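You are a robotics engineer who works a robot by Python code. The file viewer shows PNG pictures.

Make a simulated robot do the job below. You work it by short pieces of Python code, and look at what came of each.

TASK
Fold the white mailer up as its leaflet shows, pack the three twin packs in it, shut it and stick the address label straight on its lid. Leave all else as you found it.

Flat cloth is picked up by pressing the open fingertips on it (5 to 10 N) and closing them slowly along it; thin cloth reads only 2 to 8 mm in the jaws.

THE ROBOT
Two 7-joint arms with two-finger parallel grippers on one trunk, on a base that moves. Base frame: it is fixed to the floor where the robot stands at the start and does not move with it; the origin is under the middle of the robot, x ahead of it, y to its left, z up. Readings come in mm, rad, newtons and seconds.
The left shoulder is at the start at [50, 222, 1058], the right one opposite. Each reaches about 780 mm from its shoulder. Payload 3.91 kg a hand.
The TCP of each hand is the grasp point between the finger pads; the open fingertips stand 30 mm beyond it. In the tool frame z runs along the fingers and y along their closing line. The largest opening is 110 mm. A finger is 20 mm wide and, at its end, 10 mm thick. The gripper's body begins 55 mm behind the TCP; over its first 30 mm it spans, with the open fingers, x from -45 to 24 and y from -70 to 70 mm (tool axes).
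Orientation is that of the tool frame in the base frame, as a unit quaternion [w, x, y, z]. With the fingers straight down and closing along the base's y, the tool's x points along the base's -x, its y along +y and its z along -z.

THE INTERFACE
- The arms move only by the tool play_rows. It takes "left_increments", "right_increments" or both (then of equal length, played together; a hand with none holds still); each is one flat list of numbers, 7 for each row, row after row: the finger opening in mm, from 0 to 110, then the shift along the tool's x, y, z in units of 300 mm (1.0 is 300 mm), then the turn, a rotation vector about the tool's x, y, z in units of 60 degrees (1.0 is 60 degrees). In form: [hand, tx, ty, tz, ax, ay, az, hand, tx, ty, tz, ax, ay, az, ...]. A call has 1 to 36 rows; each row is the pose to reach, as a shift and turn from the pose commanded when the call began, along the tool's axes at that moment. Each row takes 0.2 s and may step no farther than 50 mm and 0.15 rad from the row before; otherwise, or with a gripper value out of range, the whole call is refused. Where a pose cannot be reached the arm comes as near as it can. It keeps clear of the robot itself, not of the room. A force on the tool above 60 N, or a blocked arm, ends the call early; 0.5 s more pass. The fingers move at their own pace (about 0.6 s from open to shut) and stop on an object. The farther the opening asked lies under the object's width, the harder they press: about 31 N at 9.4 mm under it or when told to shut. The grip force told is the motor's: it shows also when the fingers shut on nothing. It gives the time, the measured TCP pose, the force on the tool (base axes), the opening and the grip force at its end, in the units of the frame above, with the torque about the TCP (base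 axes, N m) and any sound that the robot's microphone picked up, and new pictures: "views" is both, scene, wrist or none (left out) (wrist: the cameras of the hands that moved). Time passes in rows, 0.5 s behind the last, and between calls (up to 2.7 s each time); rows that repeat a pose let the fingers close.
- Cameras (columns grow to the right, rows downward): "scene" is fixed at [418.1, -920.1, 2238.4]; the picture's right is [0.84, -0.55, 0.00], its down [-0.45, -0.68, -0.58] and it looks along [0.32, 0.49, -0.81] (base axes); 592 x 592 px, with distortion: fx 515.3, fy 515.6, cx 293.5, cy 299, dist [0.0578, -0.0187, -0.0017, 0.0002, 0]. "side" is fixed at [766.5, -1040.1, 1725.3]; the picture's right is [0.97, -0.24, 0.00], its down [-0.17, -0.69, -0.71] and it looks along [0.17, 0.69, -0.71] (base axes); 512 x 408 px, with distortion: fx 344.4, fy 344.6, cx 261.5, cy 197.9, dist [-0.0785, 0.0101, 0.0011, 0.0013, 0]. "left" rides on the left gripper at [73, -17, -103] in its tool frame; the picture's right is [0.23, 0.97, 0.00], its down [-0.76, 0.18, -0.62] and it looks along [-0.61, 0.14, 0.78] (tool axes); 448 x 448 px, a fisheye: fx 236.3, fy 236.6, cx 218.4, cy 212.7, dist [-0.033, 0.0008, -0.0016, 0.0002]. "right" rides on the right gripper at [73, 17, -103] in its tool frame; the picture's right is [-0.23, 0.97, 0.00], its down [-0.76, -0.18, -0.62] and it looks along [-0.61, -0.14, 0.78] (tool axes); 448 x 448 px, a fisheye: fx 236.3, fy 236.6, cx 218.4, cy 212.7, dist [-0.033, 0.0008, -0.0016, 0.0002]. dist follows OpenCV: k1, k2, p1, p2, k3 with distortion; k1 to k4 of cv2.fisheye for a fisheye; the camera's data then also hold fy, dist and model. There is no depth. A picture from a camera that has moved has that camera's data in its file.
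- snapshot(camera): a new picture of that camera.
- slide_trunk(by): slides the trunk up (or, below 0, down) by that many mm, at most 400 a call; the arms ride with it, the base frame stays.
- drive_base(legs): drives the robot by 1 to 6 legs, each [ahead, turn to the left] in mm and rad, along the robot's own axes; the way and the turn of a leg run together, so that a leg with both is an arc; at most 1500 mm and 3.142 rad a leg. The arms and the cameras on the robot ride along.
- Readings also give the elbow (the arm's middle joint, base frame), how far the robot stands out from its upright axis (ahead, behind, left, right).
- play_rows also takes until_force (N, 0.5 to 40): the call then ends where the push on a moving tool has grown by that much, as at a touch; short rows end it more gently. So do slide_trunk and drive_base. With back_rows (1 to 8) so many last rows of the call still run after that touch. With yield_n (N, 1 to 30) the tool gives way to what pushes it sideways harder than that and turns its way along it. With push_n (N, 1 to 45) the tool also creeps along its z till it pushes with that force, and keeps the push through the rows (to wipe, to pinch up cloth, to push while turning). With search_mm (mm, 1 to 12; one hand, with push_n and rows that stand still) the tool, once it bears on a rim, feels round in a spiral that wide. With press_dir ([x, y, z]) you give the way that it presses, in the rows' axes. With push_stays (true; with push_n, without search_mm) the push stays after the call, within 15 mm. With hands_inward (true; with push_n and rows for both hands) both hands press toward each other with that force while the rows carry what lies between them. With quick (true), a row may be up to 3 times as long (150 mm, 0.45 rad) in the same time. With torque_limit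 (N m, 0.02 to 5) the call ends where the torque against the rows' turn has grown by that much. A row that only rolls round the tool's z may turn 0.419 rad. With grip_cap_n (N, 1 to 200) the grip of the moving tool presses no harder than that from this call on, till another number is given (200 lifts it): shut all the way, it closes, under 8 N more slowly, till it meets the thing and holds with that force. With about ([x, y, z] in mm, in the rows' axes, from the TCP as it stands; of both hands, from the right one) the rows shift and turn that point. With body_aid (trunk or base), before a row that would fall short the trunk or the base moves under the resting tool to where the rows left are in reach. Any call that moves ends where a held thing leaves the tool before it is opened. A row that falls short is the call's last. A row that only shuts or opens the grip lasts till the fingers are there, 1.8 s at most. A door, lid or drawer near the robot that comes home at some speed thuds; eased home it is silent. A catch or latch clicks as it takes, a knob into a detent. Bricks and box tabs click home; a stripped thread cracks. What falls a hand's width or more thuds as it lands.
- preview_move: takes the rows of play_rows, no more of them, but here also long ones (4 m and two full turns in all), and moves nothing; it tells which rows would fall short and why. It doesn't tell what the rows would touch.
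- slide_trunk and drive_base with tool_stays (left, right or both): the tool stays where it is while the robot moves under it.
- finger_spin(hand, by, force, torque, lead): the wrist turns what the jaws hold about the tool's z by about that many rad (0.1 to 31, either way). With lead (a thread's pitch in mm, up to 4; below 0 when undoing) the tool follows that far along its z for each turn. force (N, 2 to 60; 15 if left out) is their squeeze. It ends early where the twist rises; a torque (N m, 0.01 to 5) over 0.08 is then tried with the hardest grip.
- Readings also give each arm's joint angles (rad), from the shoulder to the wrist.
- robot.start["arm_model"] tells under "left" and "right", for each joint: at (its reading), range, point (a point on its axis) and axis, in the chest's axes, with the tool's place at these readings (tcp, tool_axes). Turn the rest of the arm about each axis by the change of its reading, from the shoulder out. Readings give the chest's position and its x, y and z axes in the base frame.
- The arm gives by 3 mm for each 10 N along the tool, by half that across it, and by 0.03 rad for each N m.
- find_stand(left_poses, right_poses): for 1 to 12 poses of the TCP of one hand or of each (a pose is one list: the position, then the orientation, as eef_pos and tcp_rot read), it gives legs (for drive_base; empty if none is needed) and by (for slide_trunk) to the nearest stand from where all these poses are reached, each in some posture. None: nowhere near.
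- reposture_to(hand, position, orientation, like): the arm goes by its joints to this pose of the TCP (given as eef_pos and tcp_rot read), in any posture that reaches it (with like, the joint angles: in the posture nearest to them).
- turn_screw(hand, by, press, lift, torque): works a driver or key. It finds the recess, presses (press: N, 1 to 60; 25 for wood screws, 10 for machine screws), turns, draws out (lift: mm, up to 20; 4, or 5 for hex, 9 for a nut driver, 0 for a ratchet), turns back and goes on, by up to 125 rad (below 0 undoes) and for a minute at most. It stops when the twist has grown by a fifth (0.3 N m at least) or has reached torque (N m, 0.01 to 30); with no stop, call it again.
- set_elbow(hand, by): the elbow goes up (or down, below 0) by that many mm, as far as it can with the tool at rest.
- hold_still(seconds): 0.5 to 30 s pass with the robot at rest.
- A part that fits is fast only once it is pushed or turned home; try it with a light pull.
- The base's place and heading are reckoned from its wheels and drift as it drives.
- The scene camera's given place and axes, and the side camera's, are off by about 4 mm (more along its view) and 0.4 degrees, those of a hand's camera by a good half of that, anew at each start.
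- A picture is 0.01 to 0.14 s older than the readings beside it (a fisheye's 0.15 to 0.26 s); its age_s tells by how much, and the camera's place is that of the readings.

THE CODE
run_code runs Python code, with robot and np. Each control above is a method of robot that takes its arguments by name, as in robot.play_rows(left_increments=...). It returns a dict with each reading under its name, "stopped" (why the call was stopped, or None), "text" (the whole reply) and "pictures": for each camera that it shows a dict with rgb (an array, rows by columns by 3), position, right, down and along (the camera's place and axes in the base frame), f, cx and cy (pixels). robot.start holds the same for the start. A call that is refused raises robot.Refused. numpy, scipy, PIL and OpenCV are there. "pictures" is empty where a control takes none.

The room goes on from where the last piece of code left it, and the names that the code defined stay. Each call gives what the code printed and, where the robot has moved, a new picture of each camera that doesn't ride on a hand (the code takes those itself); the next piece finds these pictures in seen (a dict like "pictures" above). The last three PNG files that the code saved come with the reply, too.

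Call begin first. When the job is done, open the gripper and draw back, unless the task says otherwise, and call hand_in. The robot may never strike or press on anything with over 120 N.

Request:
begin()

```text
The code runs in /workdir/runs/start0.
clock: 0.0
left_eef_pos: [227.8, 331.3, 977.5]
left_tcp_rot: [0.001, 0.0, 1.0, 0.001]
left_contact_force: [0.9, -1.0, -0.1]
left_ft_torque: [-0.03, -0.02, -0.01]
left_gripper_width: 110.1
left_grasp_force: 0.1
left_joint angles: [0.686, 1.988, -0.325, 2.447, 2.08, -1.571, 0.668]
left_elbow: [-6.8, 496.4, 1158.8]
right_eef_pos: [341.8, 3.9, 990.2]
right_tcp_rot: [0.0, 0.0, 1.0, 0.0]
right_contact_force: [-0.7, 0.4, 0.0]
right_ft_torque: [-0.01, 0.0, -0.01]
right_gripper_width: 109.9
right_grasp_force: 0.1
right_joint angles: [1.812, 0.262, -1.407, 1.831, -1.285, 1.723, -1.531]
right_elbow: [335.1, -279.7, 1129.4]
trunk travel left (down, up): [-300.0, 182.0]
robot x, y, heading: [2.2, -2.2, 0.002]
stands out: [400.0, 293.0, 570.0, 334.0]
chest position: [-0.3, -0.5, 1057.1]
chest axes: [[1.0, 0.0, 0.0], [0.0, 1.0, 0.0], [0.0, 0.0, 1.0]]
at 0 s; pictures: scene, side
```

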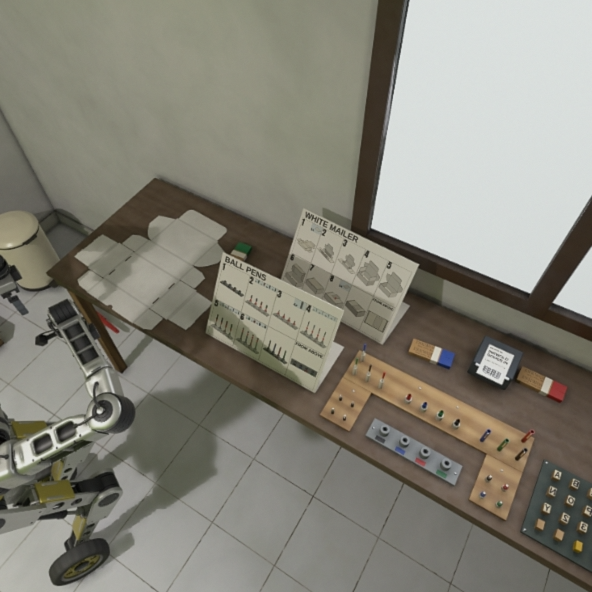

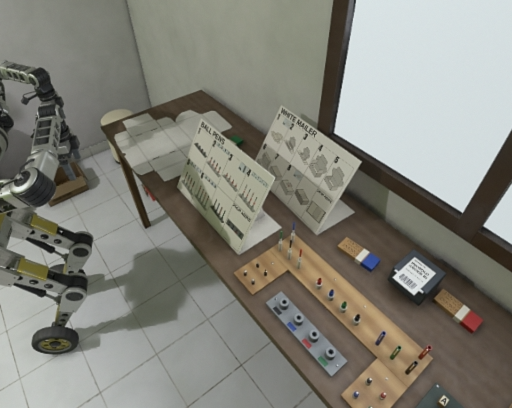

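```python
import numpy as np, cv2, time
from PIL import Image
print(robot.start.keys())
print(robot.start['arm_model'])
for k,v in robot.start['pictures'].items():
    print(k,{a:b for a,b in v.items() if a!='rgb'})
def save(img,name,scale=1,crop=None):
    if crop is not None:
        x0,y0,x1,y1=crop; img=img[y0:y1,x0:x1]
    if scale!=1: img=cv2.resize(img,None,fx=scale,fy=scale,interpolation=cv2.INTER_CUBIC)
    Image.fromarray(img).save(name)
p=robot.start['pictures']
save(p['scene']['rgb'],'a.png',4,(40,160,290,350))
save(p['scene']['rgb'],'b.png',5,(270,190,440,350))
save(p['scene']['rgb'],'c.png',4,(390,300,592,450))
```

```text
dict_keys(['stopped', 'text', 'clock', 'left_eef_pos', 'left_tcp_rot', 'left_contact_force', 'left_ft_torque', 'left_gripper_width', 'left_grasp_force', 'left_joint angles', 'left_elbow', 'right_eef_pos', 'right_tcp_rot', 'right_contact_force', 'right_ft_torque', 'right_gripper_width', 'right_grasp_force', 'right_joint angles', 'right_elbow', 'trunk travel left (down, up)', 'robot x, y, heading', 'stands out', 'chest position', 'chest axes', 'pictures', 'arm_model'])
{'left': {'at': [0.68574, 1.98828, -0.32393, 2.44643, 2.08078, -1.57027, 0.66776], 'range': [[-1.15192, 2.96706], [-0.40143, 2.56563], [-2.56563, 2.56563], [0.03491, 2.51327], [-2.86234, 2.86234], [-2.00713, 2.00713], [-3.00197, 3.00197]], 'point': [[50.0, 157.8, 0.0], [50.0, 222.2, 0.0], [27.1, 303.9, 28.0], [-8.0, 496.9, 100.9], [75.1, 453.5, 110.6], [228.9, 332.2, 110.5], [228.9, 332.3, 55.5]], 'axis': [[0.0, -1.0, 0.0], [0.774, 0.0, 0.6332], [0.2567, -0.9141, -0.3138], [0.3023, 0.3843, -0.8723], [-0.7852, 0.6193, 0.0008], [-0.6193, -0.7852, -0.001], [-0.0004, -0.0009, 1.0]], 'slides': [False, False, False, False, False, False, False], 'tcp': [229.0, 332.4, -79.5], 'tool_axes':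 [[-1.0, 0.0001, -0.0004], [0.0001, 1.0, 0.0009], [0.0004, 0.0009, -1.0]]}, 'right': {'at': [1.81113, 0.2625, -1.40761, 1.83137, -1.28526, 1.72299, -1.53083], 'range': [[-1.15192, 2.96706], [-0.40143, 2.56563], [-2.56563, 2.56563], [0.03491, 2.51327], [-2.86234, 2.86234], [-2.00713, 2.00713], [-3.00197, 3.00197]], 'point': [[50.0, -157.8, 0.0], [50.0, -222.2, 0.0], [133.7, -245.4, 20.5], [333.3, -280.4, 72.8], [349.0, -189.5, 92.4], [341.4, 3.9, 122.2], [341.4, 3.9, 67.2]], 'axis': [[0.0, -1.0, 0.0], [0.238, 0.0, -0.9713], [0.938, -0.2595, 0.2299], [-0.2758, -0.157, 0.9483], [-0.0386, 0.9876, 0.1522], [-0.9992, -0.0391, -0.0001], [0.0001, 0.0007, -1.0]], 'slides': [False, False, False, False, False, False, False], 'tcp': [341.4, 4.0, -67.8], 'tool_axes': [[-1.0, 0.0008, -0.0001], [0.0008, 1.0, 0.0007], [0.0001, 0.0007, -1.0]]}}
scene {'position': array([ 418.1, -920.1, 2238.4]), 'right': array([ 0.8352, -0.55  ,  0.    ]), 'down': array([-0.4477, -0.6798, -0.5809]), 'along': array([ 0.3195,  0.4851, -0.814 ]), 'f': 515.3, 'cx': 293.5, 'cy': 299.0, 'fy': 515.6, 'dist': array([ 0.0578, -0.0187, -0.0017,  0.0002,  0.    ]), 'model': 'radial', 'age_s': 0.111}
right {'position': array([ 268.3,   19.7, 1092.9]), 'right': array([0.2276, 0.9738, 0.0014]), 'down': array([ 0.7602, -0.1785,  0.6248]), 'along': array([ 0.6086, -0.1412, -0.7809]), 'f': 236.3, 'cx': 218.4, 'cy': 212.7, 'fy': 236.6, 'dist': array([-0.033 ,  0.0008, -0.0016,  0.0002]), 'model': 'fisheye', 'age_s': 0.166}
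left {'position': array([ 155.6,  314.2, 1082.3]), 'right': array([-2.270e-01,  9.739e-01,  3.000e-04]), 'down': array([0.7607, 0.1771, 0.6244]), 'along': array([ 0.6081,  0.1419, -0.7811]), 'f': 236.3, 'cx': 218.4, 'cy': 212.7, 'fy': 236.6, 'dist': array([-0.033 ,  0.0008, -0.0016,  0.0002]), 'model': 'fisheye', 'age_s': 0.18}
side {'position': array([  766.5, -1040.1,  1725.3]), 'right': array([ 0.971 , -0.2391,  0.    ]), 'down': array([-0.1688, -0.6857, -0.7081]), 'along': array([ 0.1693,  0.6876, -0.7061]), 'f': 344.4, 'cx': 261.5, 'cy': 197.9, 'fy': 344.6, 'dist': array([-0.0785,  0.0101,  0.0011,  0.0013,  0.    ]), 'model': 'radial', 'age_s': 0.112}
at 0 s; pictures: a.png, b.png, c.png
```

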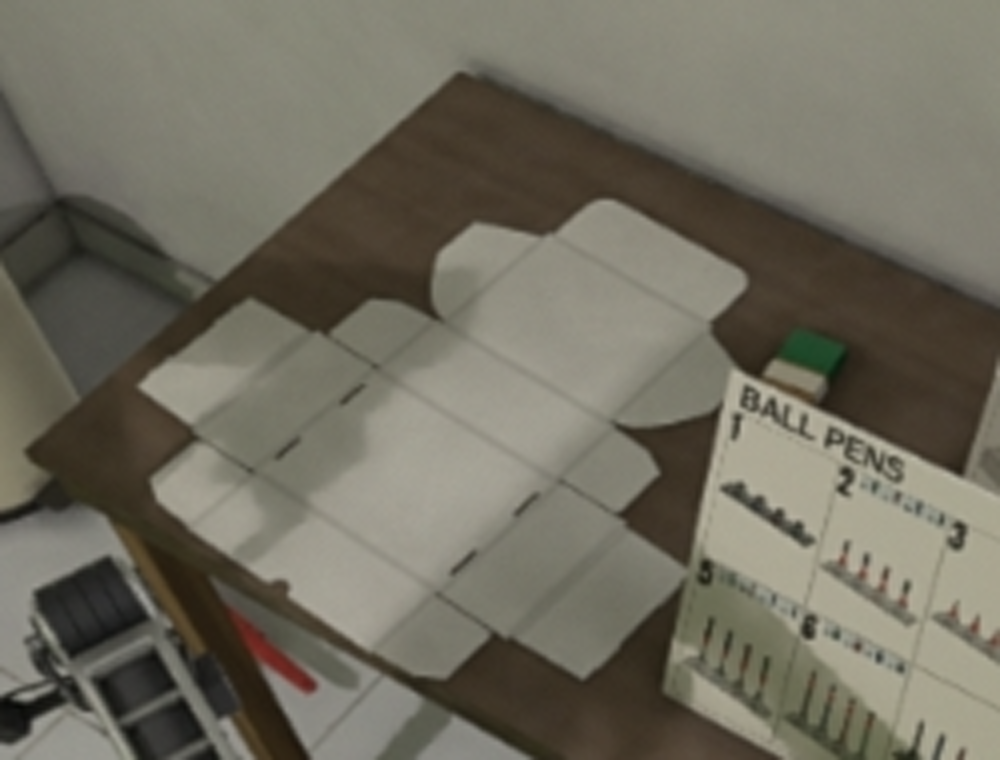

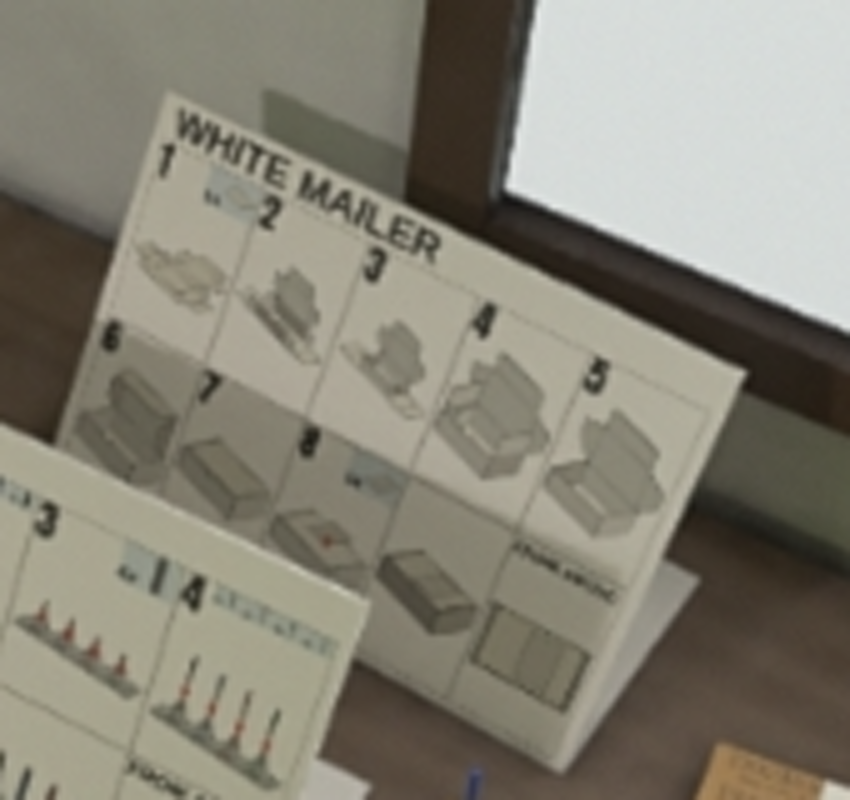

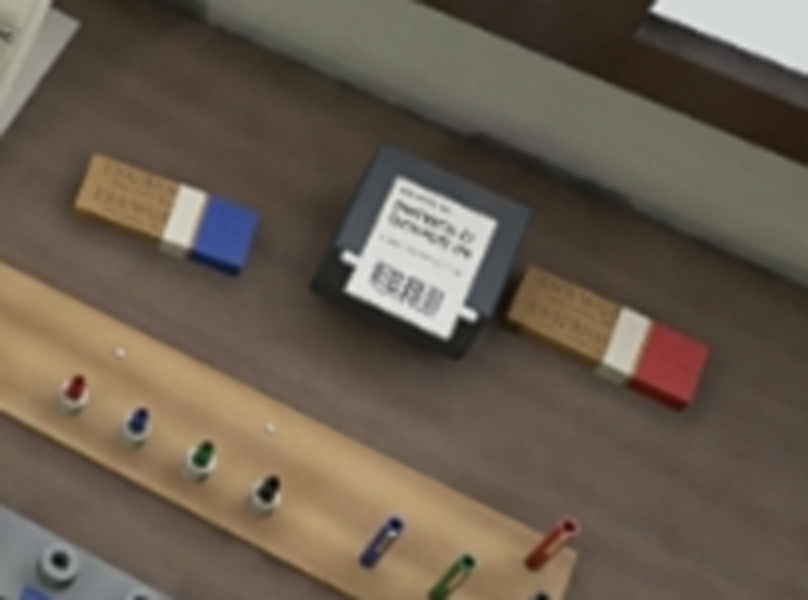

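```python
from scipy.spatial.transform import Rotation as Rot
import scipy.optimize as so
def camK(c): return np.array([[c['f'],0,c['cx']],[0,c.get('fy',c['f']),c['cy']],[0,0,1.]])
def camR(c): return np.array([c['right'],c['down'],c['along']],float)
def ray(c,uv):
    uv=np.array(uv,float).reshape(-1,1,2)
    if c['model']=='fisheye': n=cv2.fisheye.undistortPoints(uv,camK(c),np.array(c['dist'],float).reshape(4,1))
    else: n=cv2.undistortPoints(uv,camK(c),np.array(c['dist'],float))
    n=n.reshape(-1,2); d=np.c_[n,np.ones(len(n))]@camR(c)
    d/=np.linalg.norm(d,axis=1)[:,None]
    return d if len(d)>1 else d[0]
def proj(c,P):
    P=np.array(P,float).reshape(-1,3); q=(P-np.array(c['position']))@camR(c).T
    if c['model']=='fisheye':
        r=np.hypot(q[:,0],q[:,1]); th=np.arctan2(r,q[:,2]); k=c['dist']
        td=th*(1+k[0]*th**2+k[1]*th**4+k[2]*th**6+k[3]*th**8); s=td/np.maximum(r,1e-9)
        return np.c_[c['f']*q[:,0]*s+c['cx'],c['fy']*q[:,1]*s+c['cy']]
    uv,_=cv2.projectPoints(q.reshape(-1,1,3),np.zeros(3),np.zeros(3),camK(c),np.array(c['dist'],float))
    return uv.reshape(-1,2)
def onz(c,uv,z):
    d=ray(c,uv); o=np.array(c['position'],float)
    if d.ndim==1: return o+d*(z-o[2])/d[2]
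    return o+d*((z-o[2])/d[:,2])[:,None]
def tri(obs):
    A=np.zeros((3,3));b=np.zeros(3)
    for c,uv in obs:
        d=ray(c,uv);M=np.eye(3)-np.outer(d,d);A+=M;b+=M@np.array(c['position'],float)
    P=np.linalg.solve(A,b)
    return P,[float(np.linalg.norm(proj(c,P)[0]-uv)) for c,uv in obs]
np.set_printoptions(precision=1,suppress=True,linewidth=160)
S0=p['scene'];D0=p['side']
for n,a,b in [('table corner near-left',(47,273),(102,127)),('far left',(155,178),(201,90)),('leaflet top l',(303,208),(282,105)),('leaflet top r',(419,264),(364,163)),('leaflet bottom r',(382,344),(316,234)),('pens top l',(223,252),(203,118)),('pens top r',(344,310),(274,178)),('pens bot r',(315,393),(239,254)),('blue',(446,358),(371,260)),('red',(557,391),(471,320)),('label',(496,364),(413,274)),('green',(243,248),(236,138))]:
    print(n,*tri([(S0,a),(D0,b)]))
save(p['left']['rgb'],'a.png',2);save(p['right']['rgb'],'b.png',2);save(p['side']['rgb'],'c.png',2)
```

```text
table corner near-left [331.5 522.1 795.8] [4.041707223653032, 2.8818893502398746]
far left [852.4 754.6 806.4] [2.610155918747803, 1.903377170514557]
leaflet top l [1113.4   70.8 1056.8] [2.351111126586401, 1.9958211559304162]
leaflet top r [1272.9 -307.5 1046.4] [1.4312658742630349, 1.3494872382007705]
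leaflet bottom r [1114.4 -376.8  826.1] [1.267028794720098, 1.190207076649243]
pens top l [ 810.8   54.3 1053.6] [3.1639212629446125, 2.643950459946359]
pens top r [ 977.7 -326.3 1062.9] [0.7983632297545533, 0.7532293241808755]
pens bot r [ 846.3 -393.   818.3] [2.6056492546276457, 2.4302684515286472]
blue [1234.8 -531.   848.5] [1.3095361915301105, 1.2887457788760999]
red [1401.2 -789.1  874.8] [0.3181155461178678, 0.3620907390302986]
label [1290.7 -644.8  924. ] [0.03281636315950906, 0.032222875355181015]
green [949.9 207.3 838.2] [2.7087154663271726, 2.2005788785524625]
at 0 s; pictures: a.png, b.png, c.png
```

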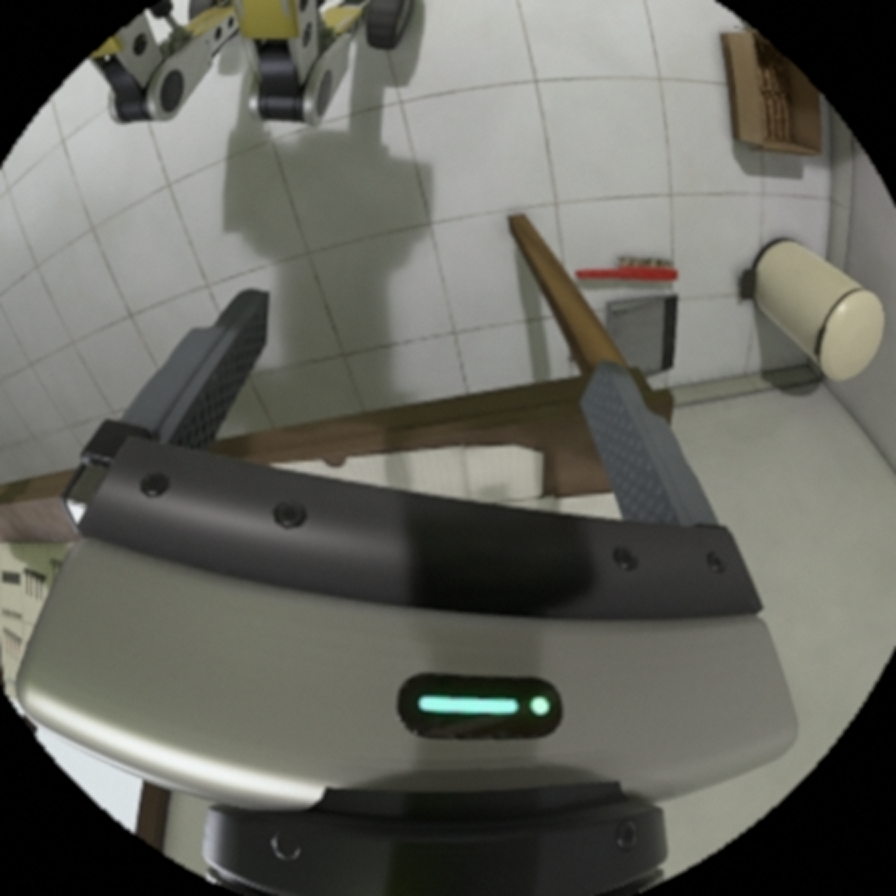

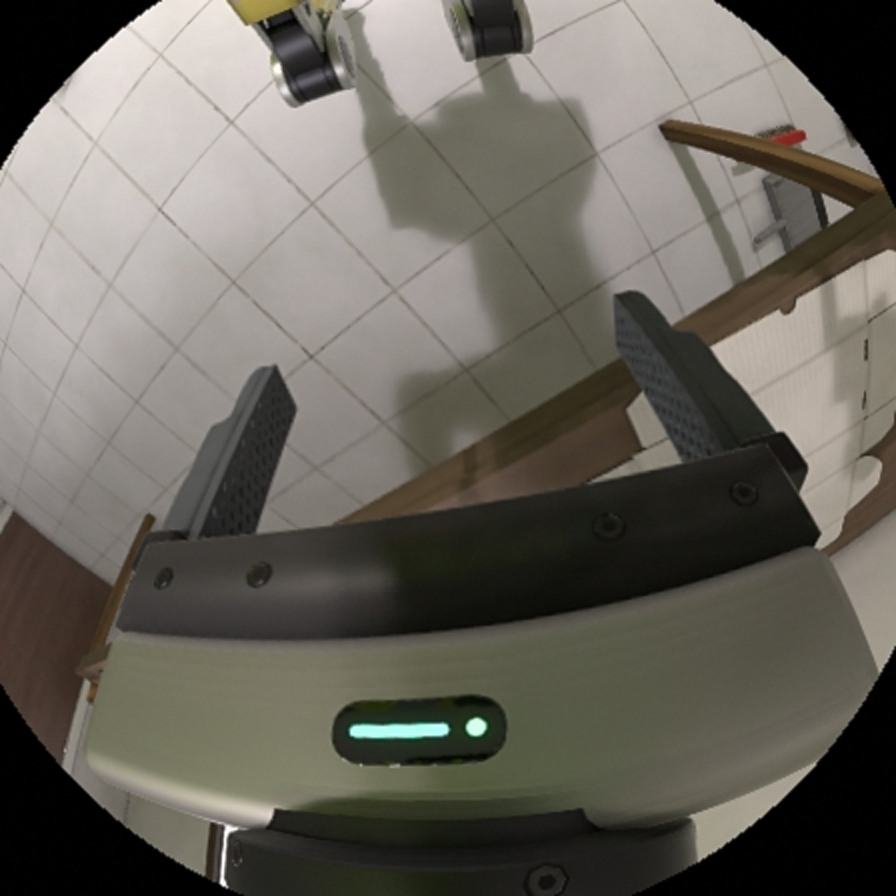

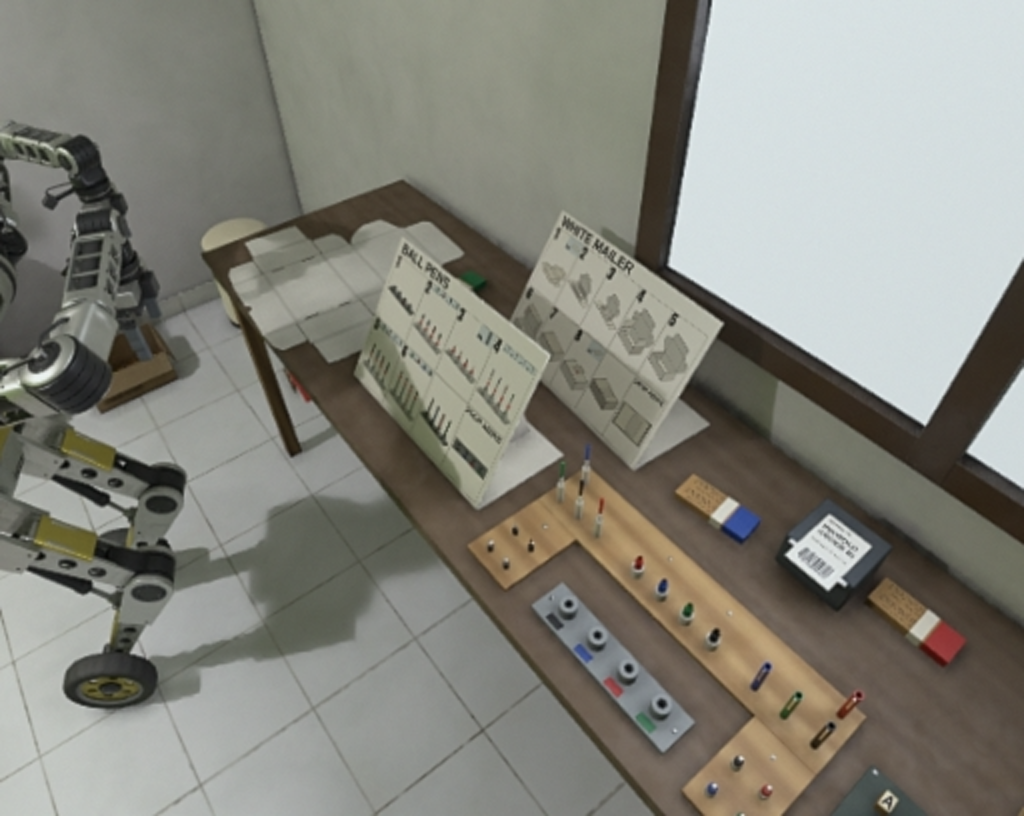

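```python
def ortho(c,z,x0,x1,y0,y1,res=1.0,T=None,grid=50):
    # image: up=+x, left=+y (in frame T: 2D origin+angle)
    xs=np.arange(x1,x0,-res); ys=np.arange(y1,y0,-res)
    X,Y=np.meshgrid(xs,ys,indexing='ij')
    P=np.c_[X.ravel(),Y.ravel(),np.full(X.size,z)]
    if T is not None: P=P@T[:3,:3].T+T[:3,3]
    uv=proj(c,P).astype(np.float32)
    q=(P-np.array(c['position']))@np.array(c['along'])
    uv[q<=0]=-1
    im=cv2.remap(c['rgb'],uv[:,0].reshape(X.shape),uv[:,1].reshape(X.shape),cv2.INTER_CUBIC)
    im=np.ascontiguousarray(im)
    if grid:
        for x in np.arange(np.ceil(x0/grid)*grid,x1,grid):
            r=int(round((x1-x)/res)); cv2.putText(im,str(int(x)),(2,r+4),0,0.4,(255,255,0),1)
            for y in np.arange(np.ceil(y0/grid)*grid,y1,grid):
                cc=int(round((y1-y)/res)); cv2.drawMarker(im,(cc,r),(255,0,0),cv2.MARKER_CROSS,5,1)
        for y in np.arange(np.ceil(y0/grid)*grid,y1,grid):
            cc=int(round((y1-y)/res)); cv2.putText(im,str(int(y)),(cc-12,12),0,0.4,(255,255,0),1)
    return im
save(ortho(S0,815,200,1700,-1200,900,1.6,grid=100),'a.png')
save(ortho(S0,815,300,1100,-100,800,0.8,grid=50),'b.png')
```

```text
at 0 s; pictures: a.png, b.png
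```

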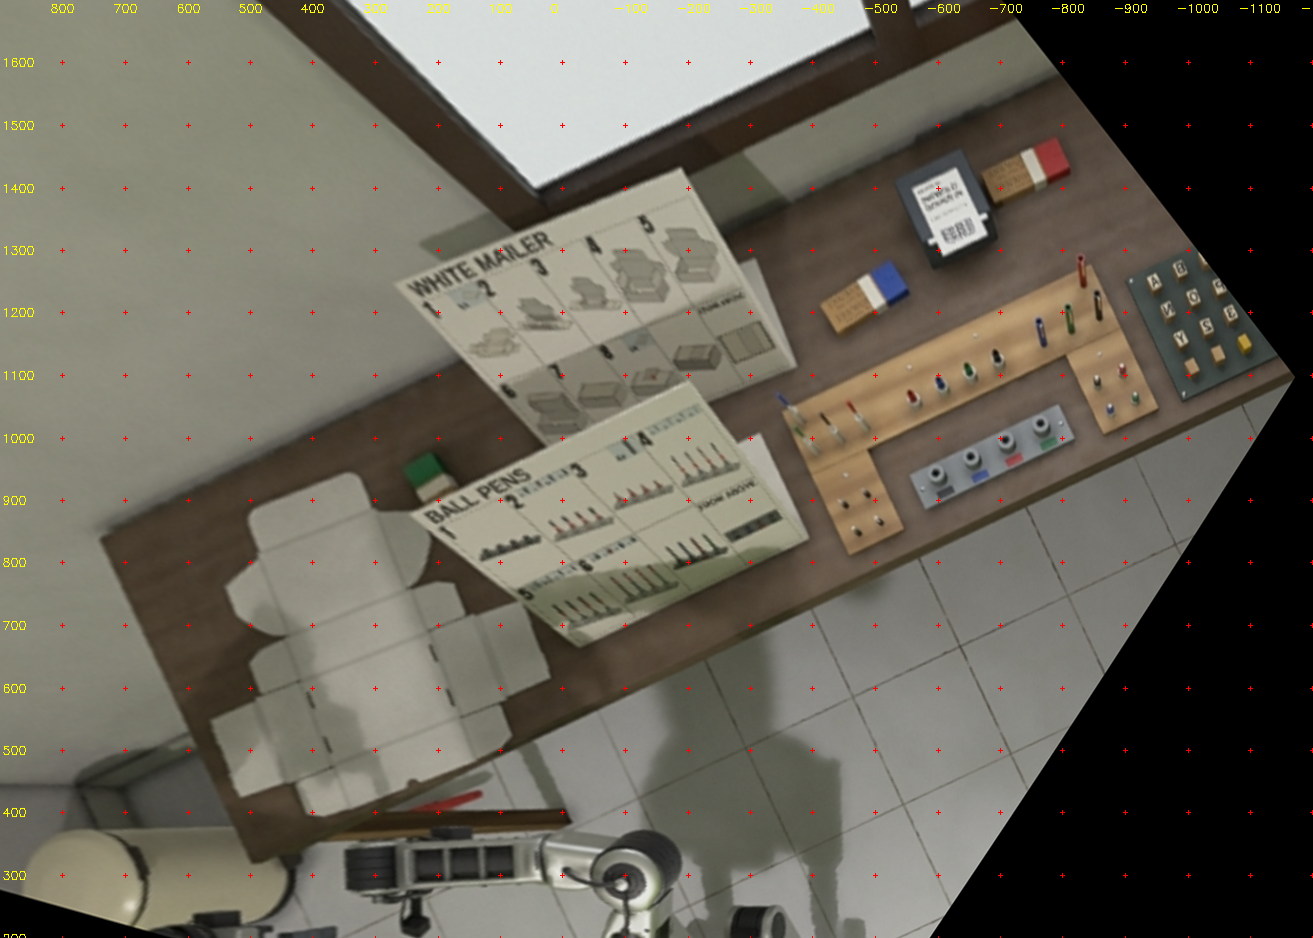

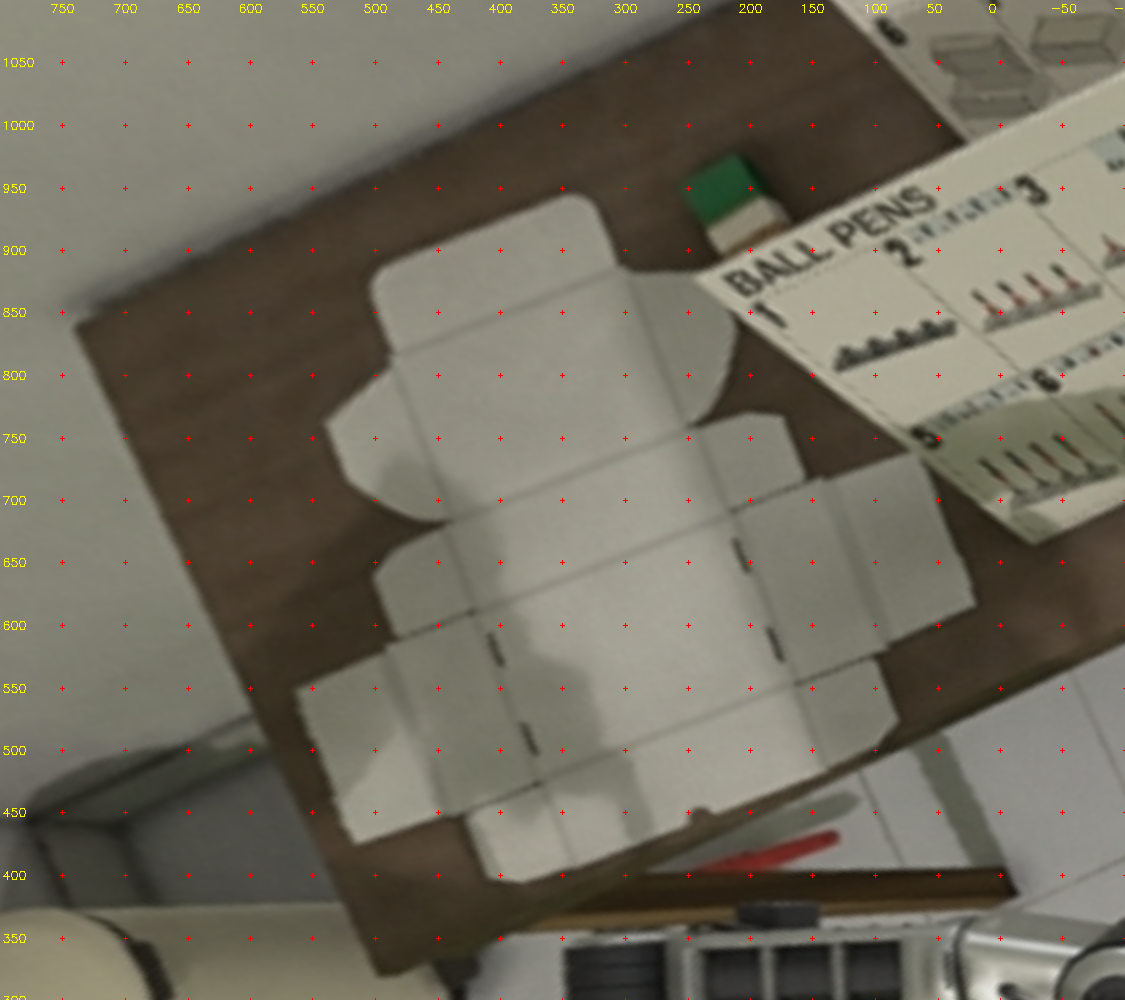

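```python
def q2R(q): return Rot.from_quat([q[1],q[2],q[3],q[0]]).as_matrix()
def R2q(R):
    x,y,z,w=Rot.from_matrix(R).as_quat(); return [w,x,y,z]
def rv(v): return Rot.from_rotvec(np.array(v,float)).as_matrix()
def Rx(a): return rv([np.radians(a),0,0])
def Ry(a): return rv([0,np.radians(a),0])
def Rz(a): return rv([0,0,np.radians(a)])
DOWN=np.diag([-1.,1,-1])
st=dict(robot.start)
H={'L':'left','R':'right'}
grip={'L':110.,'R':110.}
def meas(h): return np.array(st[H[h]+'_eef_pos'],float),q2R(st[H[h]+'_tcp_rot'])
cmd={h:meas(h) for h in 'LR'}
def upd(r):
    for k,v in r.items():
        if k!='pictures': st[k]=v
    return r
def resync(hs='LR'):
    for h in hs: cmd[h]=meas(h)
def extra(r):
    out=[]
    for l in r['text'].split('\n'):
        k=l.split(':')[0]
        if k in r and k not in('text','stopped'): continue
        if l.strip(): out.append(l)
    return ' | '.join(out)
def show(r=None,hs='LR'):
    for h in hs:
        P,R=meas(h); e=P-cmd[h][0]; a=np.degrees(Rot.from_matrix(R@cmd[h][1].T).as_rotvec())
        print(h,'pos',P,'err',e,'rerr',a,'F',np.array(st[H[h]+'_contact_force']),'w',st[H[h]+'_gripper_width'],'gf',st[H[h]+'_grasp_force'],'q',np.round(st[H[h]+'_joint angles'],2).tolist())
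    if r is not None: print('   stop:',r.get('stopped'),'|',extra(r))
def interp(P0,R0,P1,R1,n):
    w=Rot.from_matrix(R0.T@R1).as_rotvec()
    return [(P0+(P1-P0)*i/n,R0@rv(w*i/n)) for i in range(1,n+1)]
def nsteps(P0,R0,P1,R1,v,w):
    return max(1,int(np.ceil(np.linalg.norm(P1-P0)/v-1e-6)),int(np.ceil(np.linalg.norm(Rot.from_matrix(R0.T@R1).as_rotvec())/w-1e-6)))
def rows_of(h,path,gs):
    P0,R0=cmd[h]; out=[]
    for (P,R),g in zip(path,gs):
        out+= [float(g)]+list(R0.T@(P-P0)/300)+list(Rot.from_matrix(R0.T@R).as_rotvec()/np.radians(60))
    return [float(x) for x in out]
def play(paths,gs=None,quiet=False,**kw):
    # paths: {h:[(P,R),...]} in base frame
    n=len(next(iter(paths.values()))); gs=gs or {}
    G={h:(list(gs[h]) if h in gs and np.ndim(gs[h]) else [gs.get(h,grip[h])]*n) for h in paths}
    nch=int(np.ceil(n/36)); sz=int(np.ceil(n/nch))
    for i in range(0,n,sz):
        a={H[h]+'_increments':rows_of(h,paths[h][i:i+sz],G[h][i:i+sz]) for h in paths}
        r=upd(robot.play_rows(**a,**kw))
        for h in paths: cmd[h]=paths[h][min(i+sz,n)-1]; grip[h]=G[h][min(i+sz,n)-1]
        if r['stopped']: break
    if not quiet or r['stopped']: show(r,''.join(paths))
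    if r['stopped'] or 'push_n' in kw or 'yield_n' in kw: resync(''.join(paths))
    return r
def move(L=None,R=None,gL=None,gR=None,v=35,w=0.12,hold=0,**kw):
    tg={h:t for h,t in(('L',L),('R',R)) if t is not None}
    gs={h:g for h,g in(('L',gL),('R',gR)) if g is not None}
    for h in gs: tg.setdefault(h,cmd[h])
    tg={h:(np.array(t[0],float) if t[0] is not None else cmd[h][0],t[1] if t[1] is not None else cmd[h][1]) for h,t in tg.items()}
    n=max(nsteps(*cmd[h],*tg[h],v,w) for h in tg)
    return play({h:interp(*cmd[h],*tg[h],n)+[tg[h]]*hold for h in tg},gs,**kw)
def snap(c): 
    r=robot.snapshot(camera=c); upd(r); return r['pictures'][c]
r=upd(robot.slide_trunk(by=150)); print(r['text']); resync()
```

```text
clock: 2.4
left_eef_pos: [229.7, 331.5, 1127.9]
left_tcp_rot: [0.001, 0.0, 1.0, 0.001]
left_contact_force: [0.5, -0.7, 0.5]
left_ft_torque: [-0.01, -0.01, -0.03]
left_gripper_width: 110.1
left_grasp_force: 0.0
left_joint angles: [0.684, 1.991, -0.323, 2.445, 2.082, -1.569, 0.667]
left_elbow: [-10.4, 498.1, 1310.0]
right_eef_pos: [341.7, 3.7, 1140.4]
right_tcp_rot: [0.0, 0.001, 1.0, 0.0]
right_contact_force: [0.0, 0.5, 0.5]
right_ft_torque: [-0.02, 0.0, -0.03]
right_gripper_width: 109.9
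right_grasp_force: 0.1
right_joint angles: [1.81, 0.262, -1.407, 1.831, -1.285, 1.723, -1.531]
right_elbow: [332.7, -279.0, 1282.6]
trunk travel left (down, up): [-450.0, 32.0]
robot x, y, heading: [2.2, -2.2, 0.002]
stands out: [400.0, 293.0, 570.0, 334.0]
chest position: [-0.2, 0.7, 1206.9]
chest axes: [[1.0, 0.0, -0.0001], [0.0, 1.0, -0.0001], [0.0001, 0.0001, 1.0]]
at 2 s; pictures: scene, side
```

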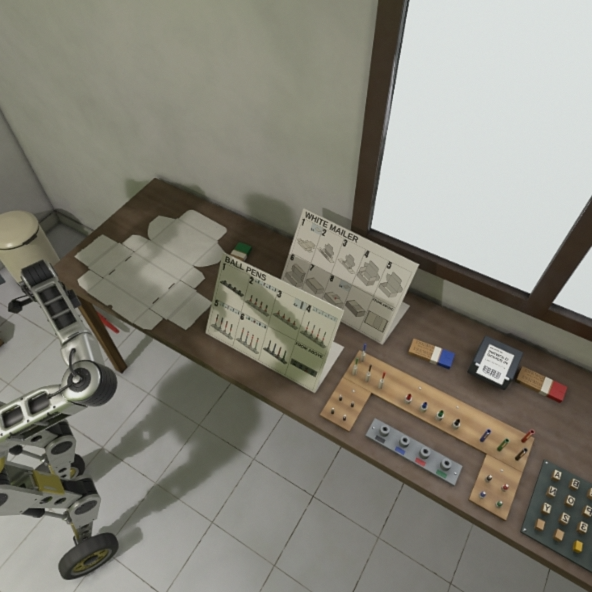

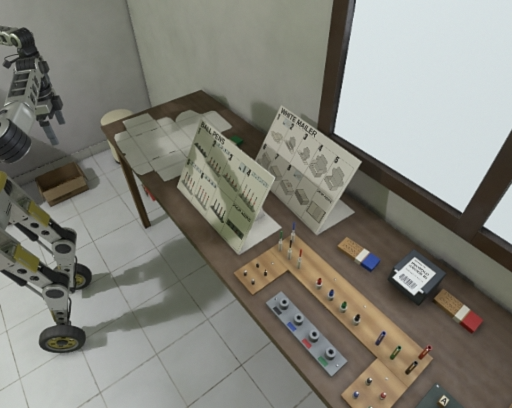

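```python
AM={h:{k:np.array(v) for k,v in robot.start['arm_model'][H[h]].items()} for h in 'LR'}
def rod(a,t):
    a=a/np.linalg.norm(a);K=np.array([[0,-a[2],a[1]],[a[2],0,-a[0]],[-a[1],a[0],0]]);return np.eye(3)+np.sin(t)*K+(1-np.cos(t))*K@K
def chest(): return np.array(st['chest position'],float),np.array(st['chest axes'],float).T
def fk(h,q,ch=None):
    m=AM[h]; c,C=ch or chest(); R=C.copy(); t=c.copy(); pts=[];axs=[]
    for i in range(7):
        pts.append(R@m['point'][i]+t); axs.append(R@m['axis'][i])
        Ri=rod(m['axis'][i],q[i]-m['at'][i]); ti=m['point'][i]-Ri@m['point'][i]
        t=R@ti+t; R=R@Ri
    return R@m['tcp']+t,R@m['tool_axes'].T,np.array(pts),np.array(axs)
def ik(h,P,R,q0,ch=None,it=60,center=0.0):
    q=np.array(q0,float); lo,hi=AM[h]['range'].T
    for k in range(it):
        p,Rr,pts,ax=fk(h,q,ch)
        e=np.r_[(P-p)/200,Rot.from_matrix(R@Rr.T).as_rotvec()]
        if np.linalg.norm(e)<1e-3 and (center==0 or k>it-10): break
        J=np.r_[np.cross(ax,p-pts).T/200,ax.T]
        Jp=J.T@np.linalg.inv(J@J.T+2e-3*np.eye(6)); dq=Jp@e
        if center and k<it-10:
            u=(q-(lo+hi)/2)/((hi-lo)/2); dq+=(np.eye(7)-Jp@J)@(-center*u**5)
        s=np.abs(dq).max()
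        if s>0.3: dq*=0.3/s
        q=np.clip(q+dq,lo+0.01,hi-0.01)
    return q,np.linalg.norm(e[:3])*200,np.degrees(np.linalg.norm(e[3:])),float(np.minimum(q-lo,hi-q).min())
def qnow(h): return np.array(st[H[h]+'_joint angles'])
for h in 'LR':
    P,R,pts,ax=fk(h,qnow(h)); print(h,P,meas(h)[0]); print(pts)
print(onz(seen['scene'],(88,556),100), onz(seen['side'],(62,339),100), onz(seen['side'],(80,277),100))
save(snap('right')['rgb'],'a.png',2)
```

```text
L [ 228.9  333.4 1127.6] [ 229.7  331.5 1127.9]
[[  49.8  158.5 1206.9]
 [  49.8  222.9 1206.9]
 [  26.8  304.5 1235.1]
 [  -8.5  497.3 1308.4]
 [  74.7  454.1 1318. ]
 [ 228.9  333.2 1317.6]
 [ 228.8  333.3 1262.6]]
R [ 341.     4.9 1138.9] [ 341.7    3.7 1140.4]
[[  49.8 -157.1 1206.9]
 [  49.8 -221.5 1206.9]
 [ 133.5 -244.7 1227.3]
 [ 333.2 -279.5 1279.4]
 [ 348.9 -188.7 1299. ]
 [ 341.3    4.7 1328.9]
 [ 341.2    4.8 1273.9]]
[ -24.1 -205.3  100. ] [ -23.  -169.4  100. ] [ 27.5 180.8 100. ]
at 2 s; pictures: a.png
```

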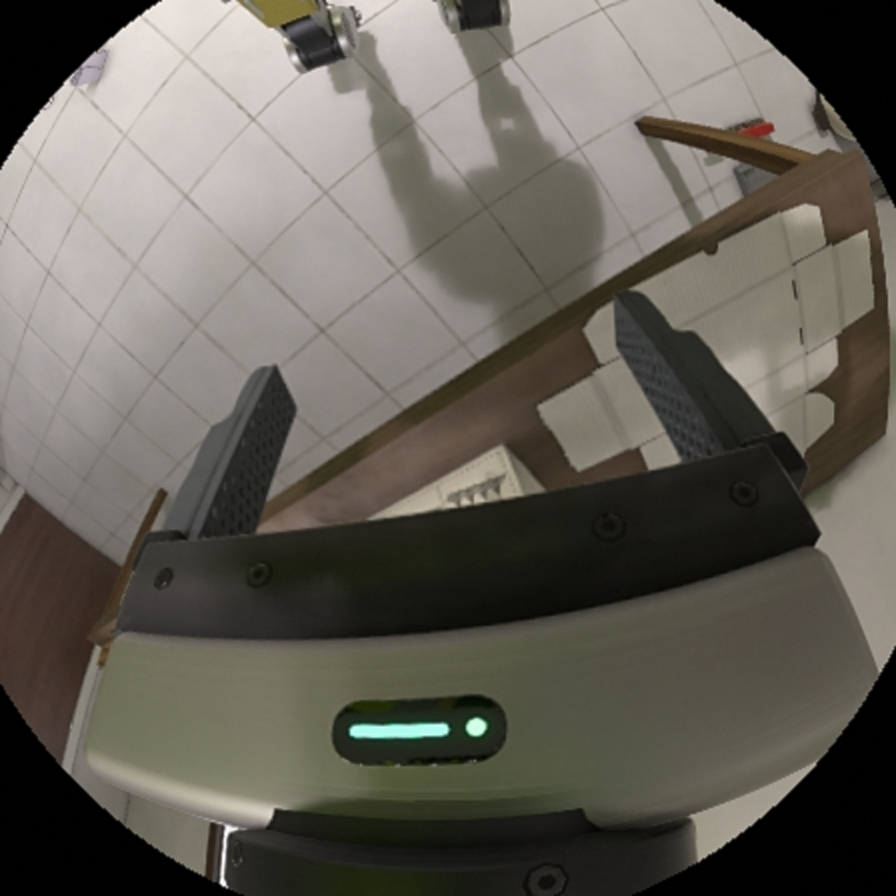

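```python
move(L=([340,220,1170],DOWN),R=([340,-160,1170],DOWN))
TA=np.radians(24.5)
TT=np.eye(4);TT[:3,:3]=Rz(24.5);TT[:3,3]=[320,497,0]
def toT(P): return (np.array(P,float)-TT[:3,3])@TT[:3,:3]
def frT(P): return np.array(P,float)@TT[:3,:3].T+TT[:3,3]
def base(): return np.array(st['robot x, y, heading'],float)
def wrap(a): return (a+np.pi)%(2*np.pi)-np.pi
def drive(legs,**kw):
    r=upd(robot.drive_base(legs=[[float(a),float(b)] for a,b in legs],**kw)); resync()
    b=base(); print('base',b[:2],np.degrees(b[2]),'T',toT([b[0],b[1],0])[:2],'stands',st['stands out'],r['stopped'],extra(r)); return r
def goto(u,v,head,back=False):
    b=base(); t=frT([u,v,0])[:2]-b[:2]; a=np.arctan2(t[1],t[0]); d=np.linalg.norm(t)
    if back: a+=np.pi; d=-d
    return drive([[0,wrap(a-b[2])],[d,0],[0,wrap(np.radians(head)-a)]])
goto(-480,-850,24.5)
```

```text
L pos [ 338.9  219.7 1170.6] err [-1.1 -0.3  0.6] rerr [0.1 0.  0. ] F [0.  0.3 0.8] w 110.1 gf 0.2 q [-0.33, 2.38, 0.64, 2.09, 2.31, -1.34, 0.83]
R pos [ 339.1 -158.6 1170.1] err [-0.9  1.4  0.1] rerr [ 0.2 -0.  -0.1] F [-0.1  0.8 -0.4] w 109.9 gf 0.2 q [1.88, 0.81, -1.37, 2.07, -1.17, 1.83, -1.8]
   stop: None | 
base [ 255.1 -460. ] 23.376678041337588 T [-455.9 -843.9] stands [388.0, 293.0, 492.0, 487.0] None
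at 14 s; pictures: scene, side
```

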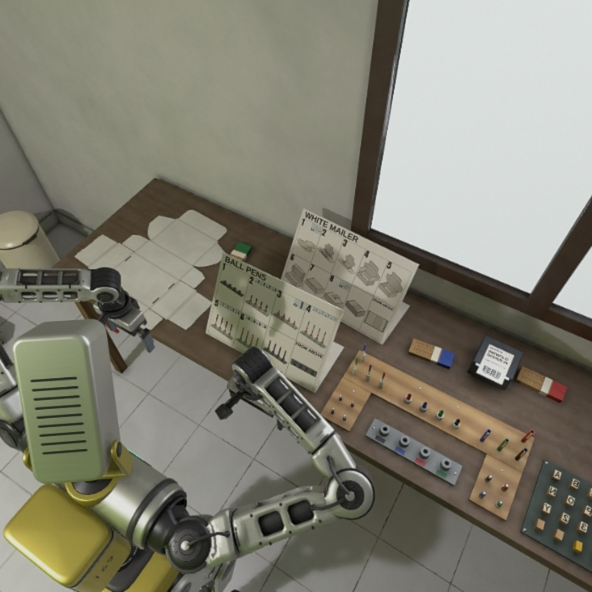

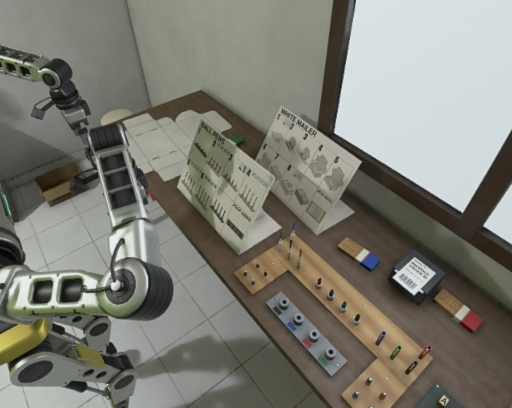

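```python
def planeimg(c,O,ex,ey,w,h,res=1.0,grid=None):
    xs=np.arange(0,w,res);ys=np.arange(0,h,res);X,Y=np.meshgrid(xs,ys)
    P=np.array(O)+X.reshape(-1,1)*np.array(ex)+Y.reshape(-1,1)*np.array(ey)
    uv=proj(c,P).astype(np.float32); q=(P-np.array(c['position']))@np.array(c['along']); uv[q<=0]=-1
    im=np.ascontiguousarray(cv2.remap(c['rgb'],uv[:,0].reshape(X.shape),uv[:,1].reshape(X.shape),cv2.INTER_CUBIC))
    if grid:
        for x in np.arange(0,w,grid):
            for y in np.arange(0,h,grid): cv2.drawMarker(im,(int(x/res),int(y/res)),(255,0,0),cv2.MARKER_CROSS,7,1)
    return im
# start picture: plane y=-150, x from -300..500, z 1300..0
save(np.hstack([planeimg(D0,[-300,-150,1300],[1,0,0],[0,0,-1],800,1300,1.5,100),planeimg(S0,[-300,-150,1300],[1,0,0],[0,0,-1],800,1300,1.5,100)]),'a.png')
save(snap('right')['rgb'],'b.png',2)
```

```text
at 14 s; pictures: a.png, b.png
```

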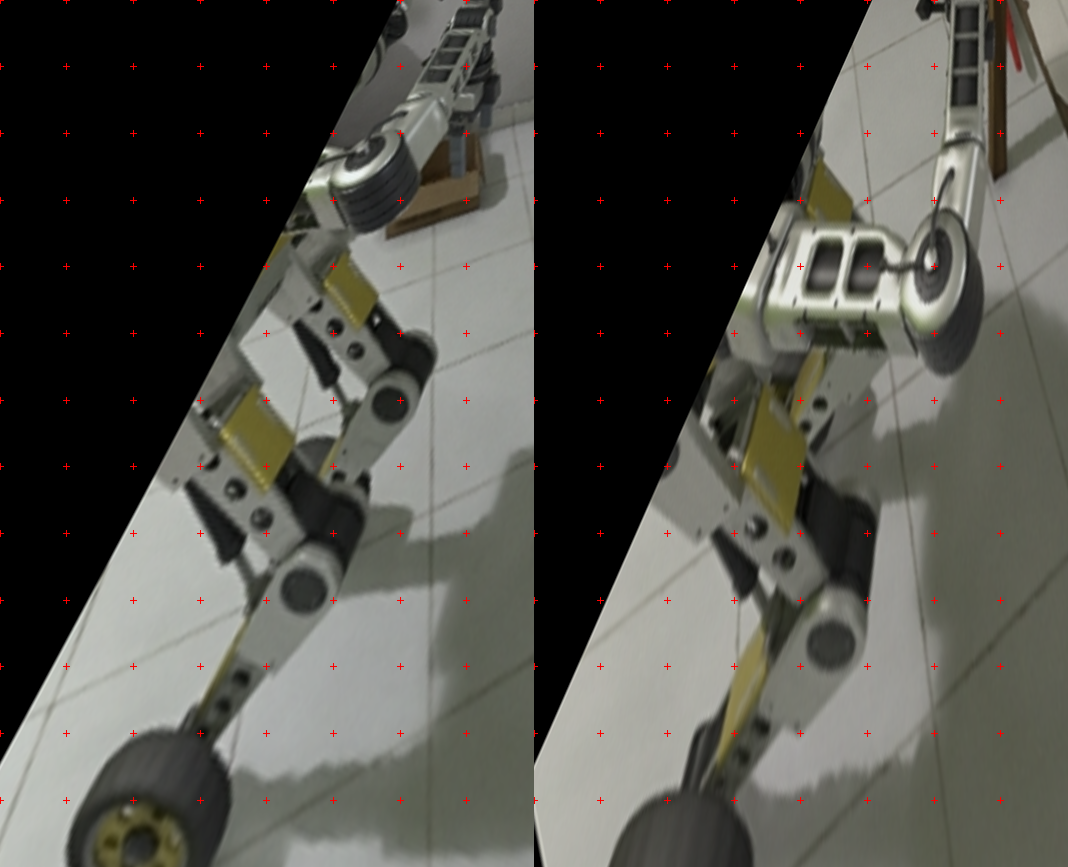

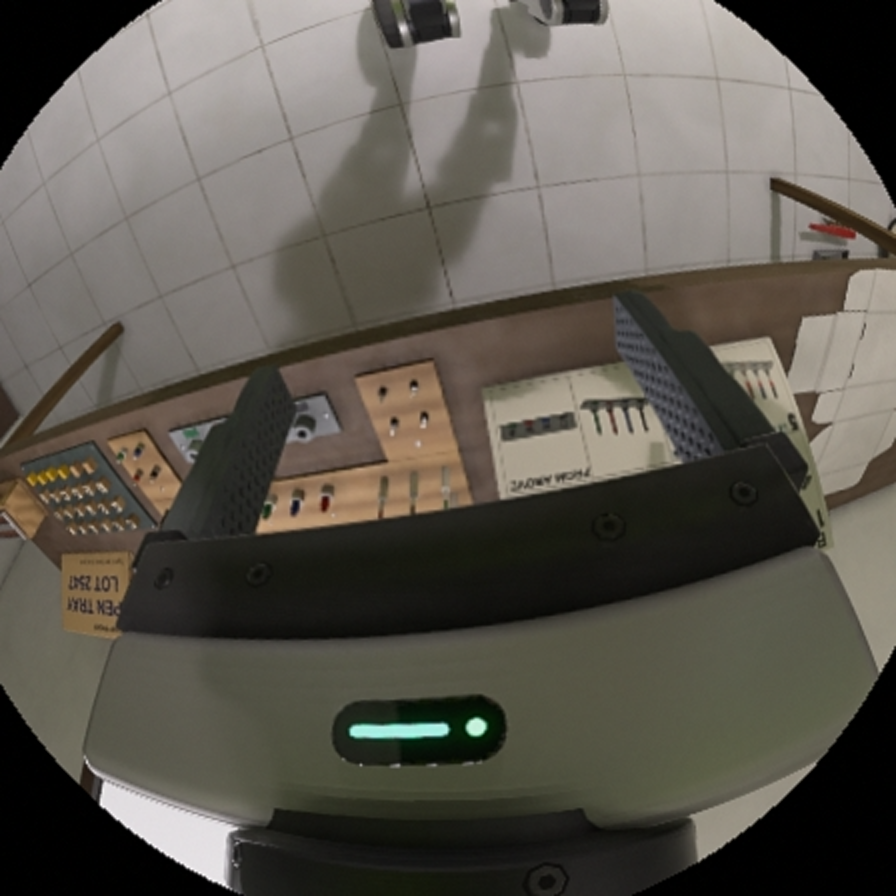

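```python
drive([[240,0.02]])
RT=Rz(24.5)
CAMOFF={'L':np.array([73,-17,-103.]),'R':np.array([73,17,-103.])}
def campose(h,Pc,R): return Pc-R@CAMOFF[h],R
Rr=RT@Ry(-30)@DOWN
print(Rr[:,2])
t=campose('R',frT([250,-950,1180]),Rr); print(toT(t[0]), ik('R',*t,qnow('R')))
r=move(R=t)
c=snap('right'); save(c['rgb'][::-1,::-1],'a.png',2.5)
```

```text
base [ 469.7 -366.3] 24.236114734033823 T [-221.8 -847.6] stands [388.0, 293.0, 492.0, 487.0] None 
[ 0.5  0.2 -0.9]
[ 364.7 -967.  1127.3] (array([ 1.7,  0.5, -1.5,  1.5, -1.9,  1.4, -2.1]), np.float64(0.023986732554940216), np.float64(0.003515641395589421), 0.5815228511652533)
R pos [1055.3 -232.4 1128.3] err [ 2.4 -0.7  1. ] rerr [-0.3  0.3  0.1] F [ 0.4 -0.1  0.2] w 109.9 gf 0.0 q [1.73, 0.51, -1.52, 1.48, -1.87, 1.42, -2.15]
   stop: None |
at 18 s; pictures: scene, side, a.png
```

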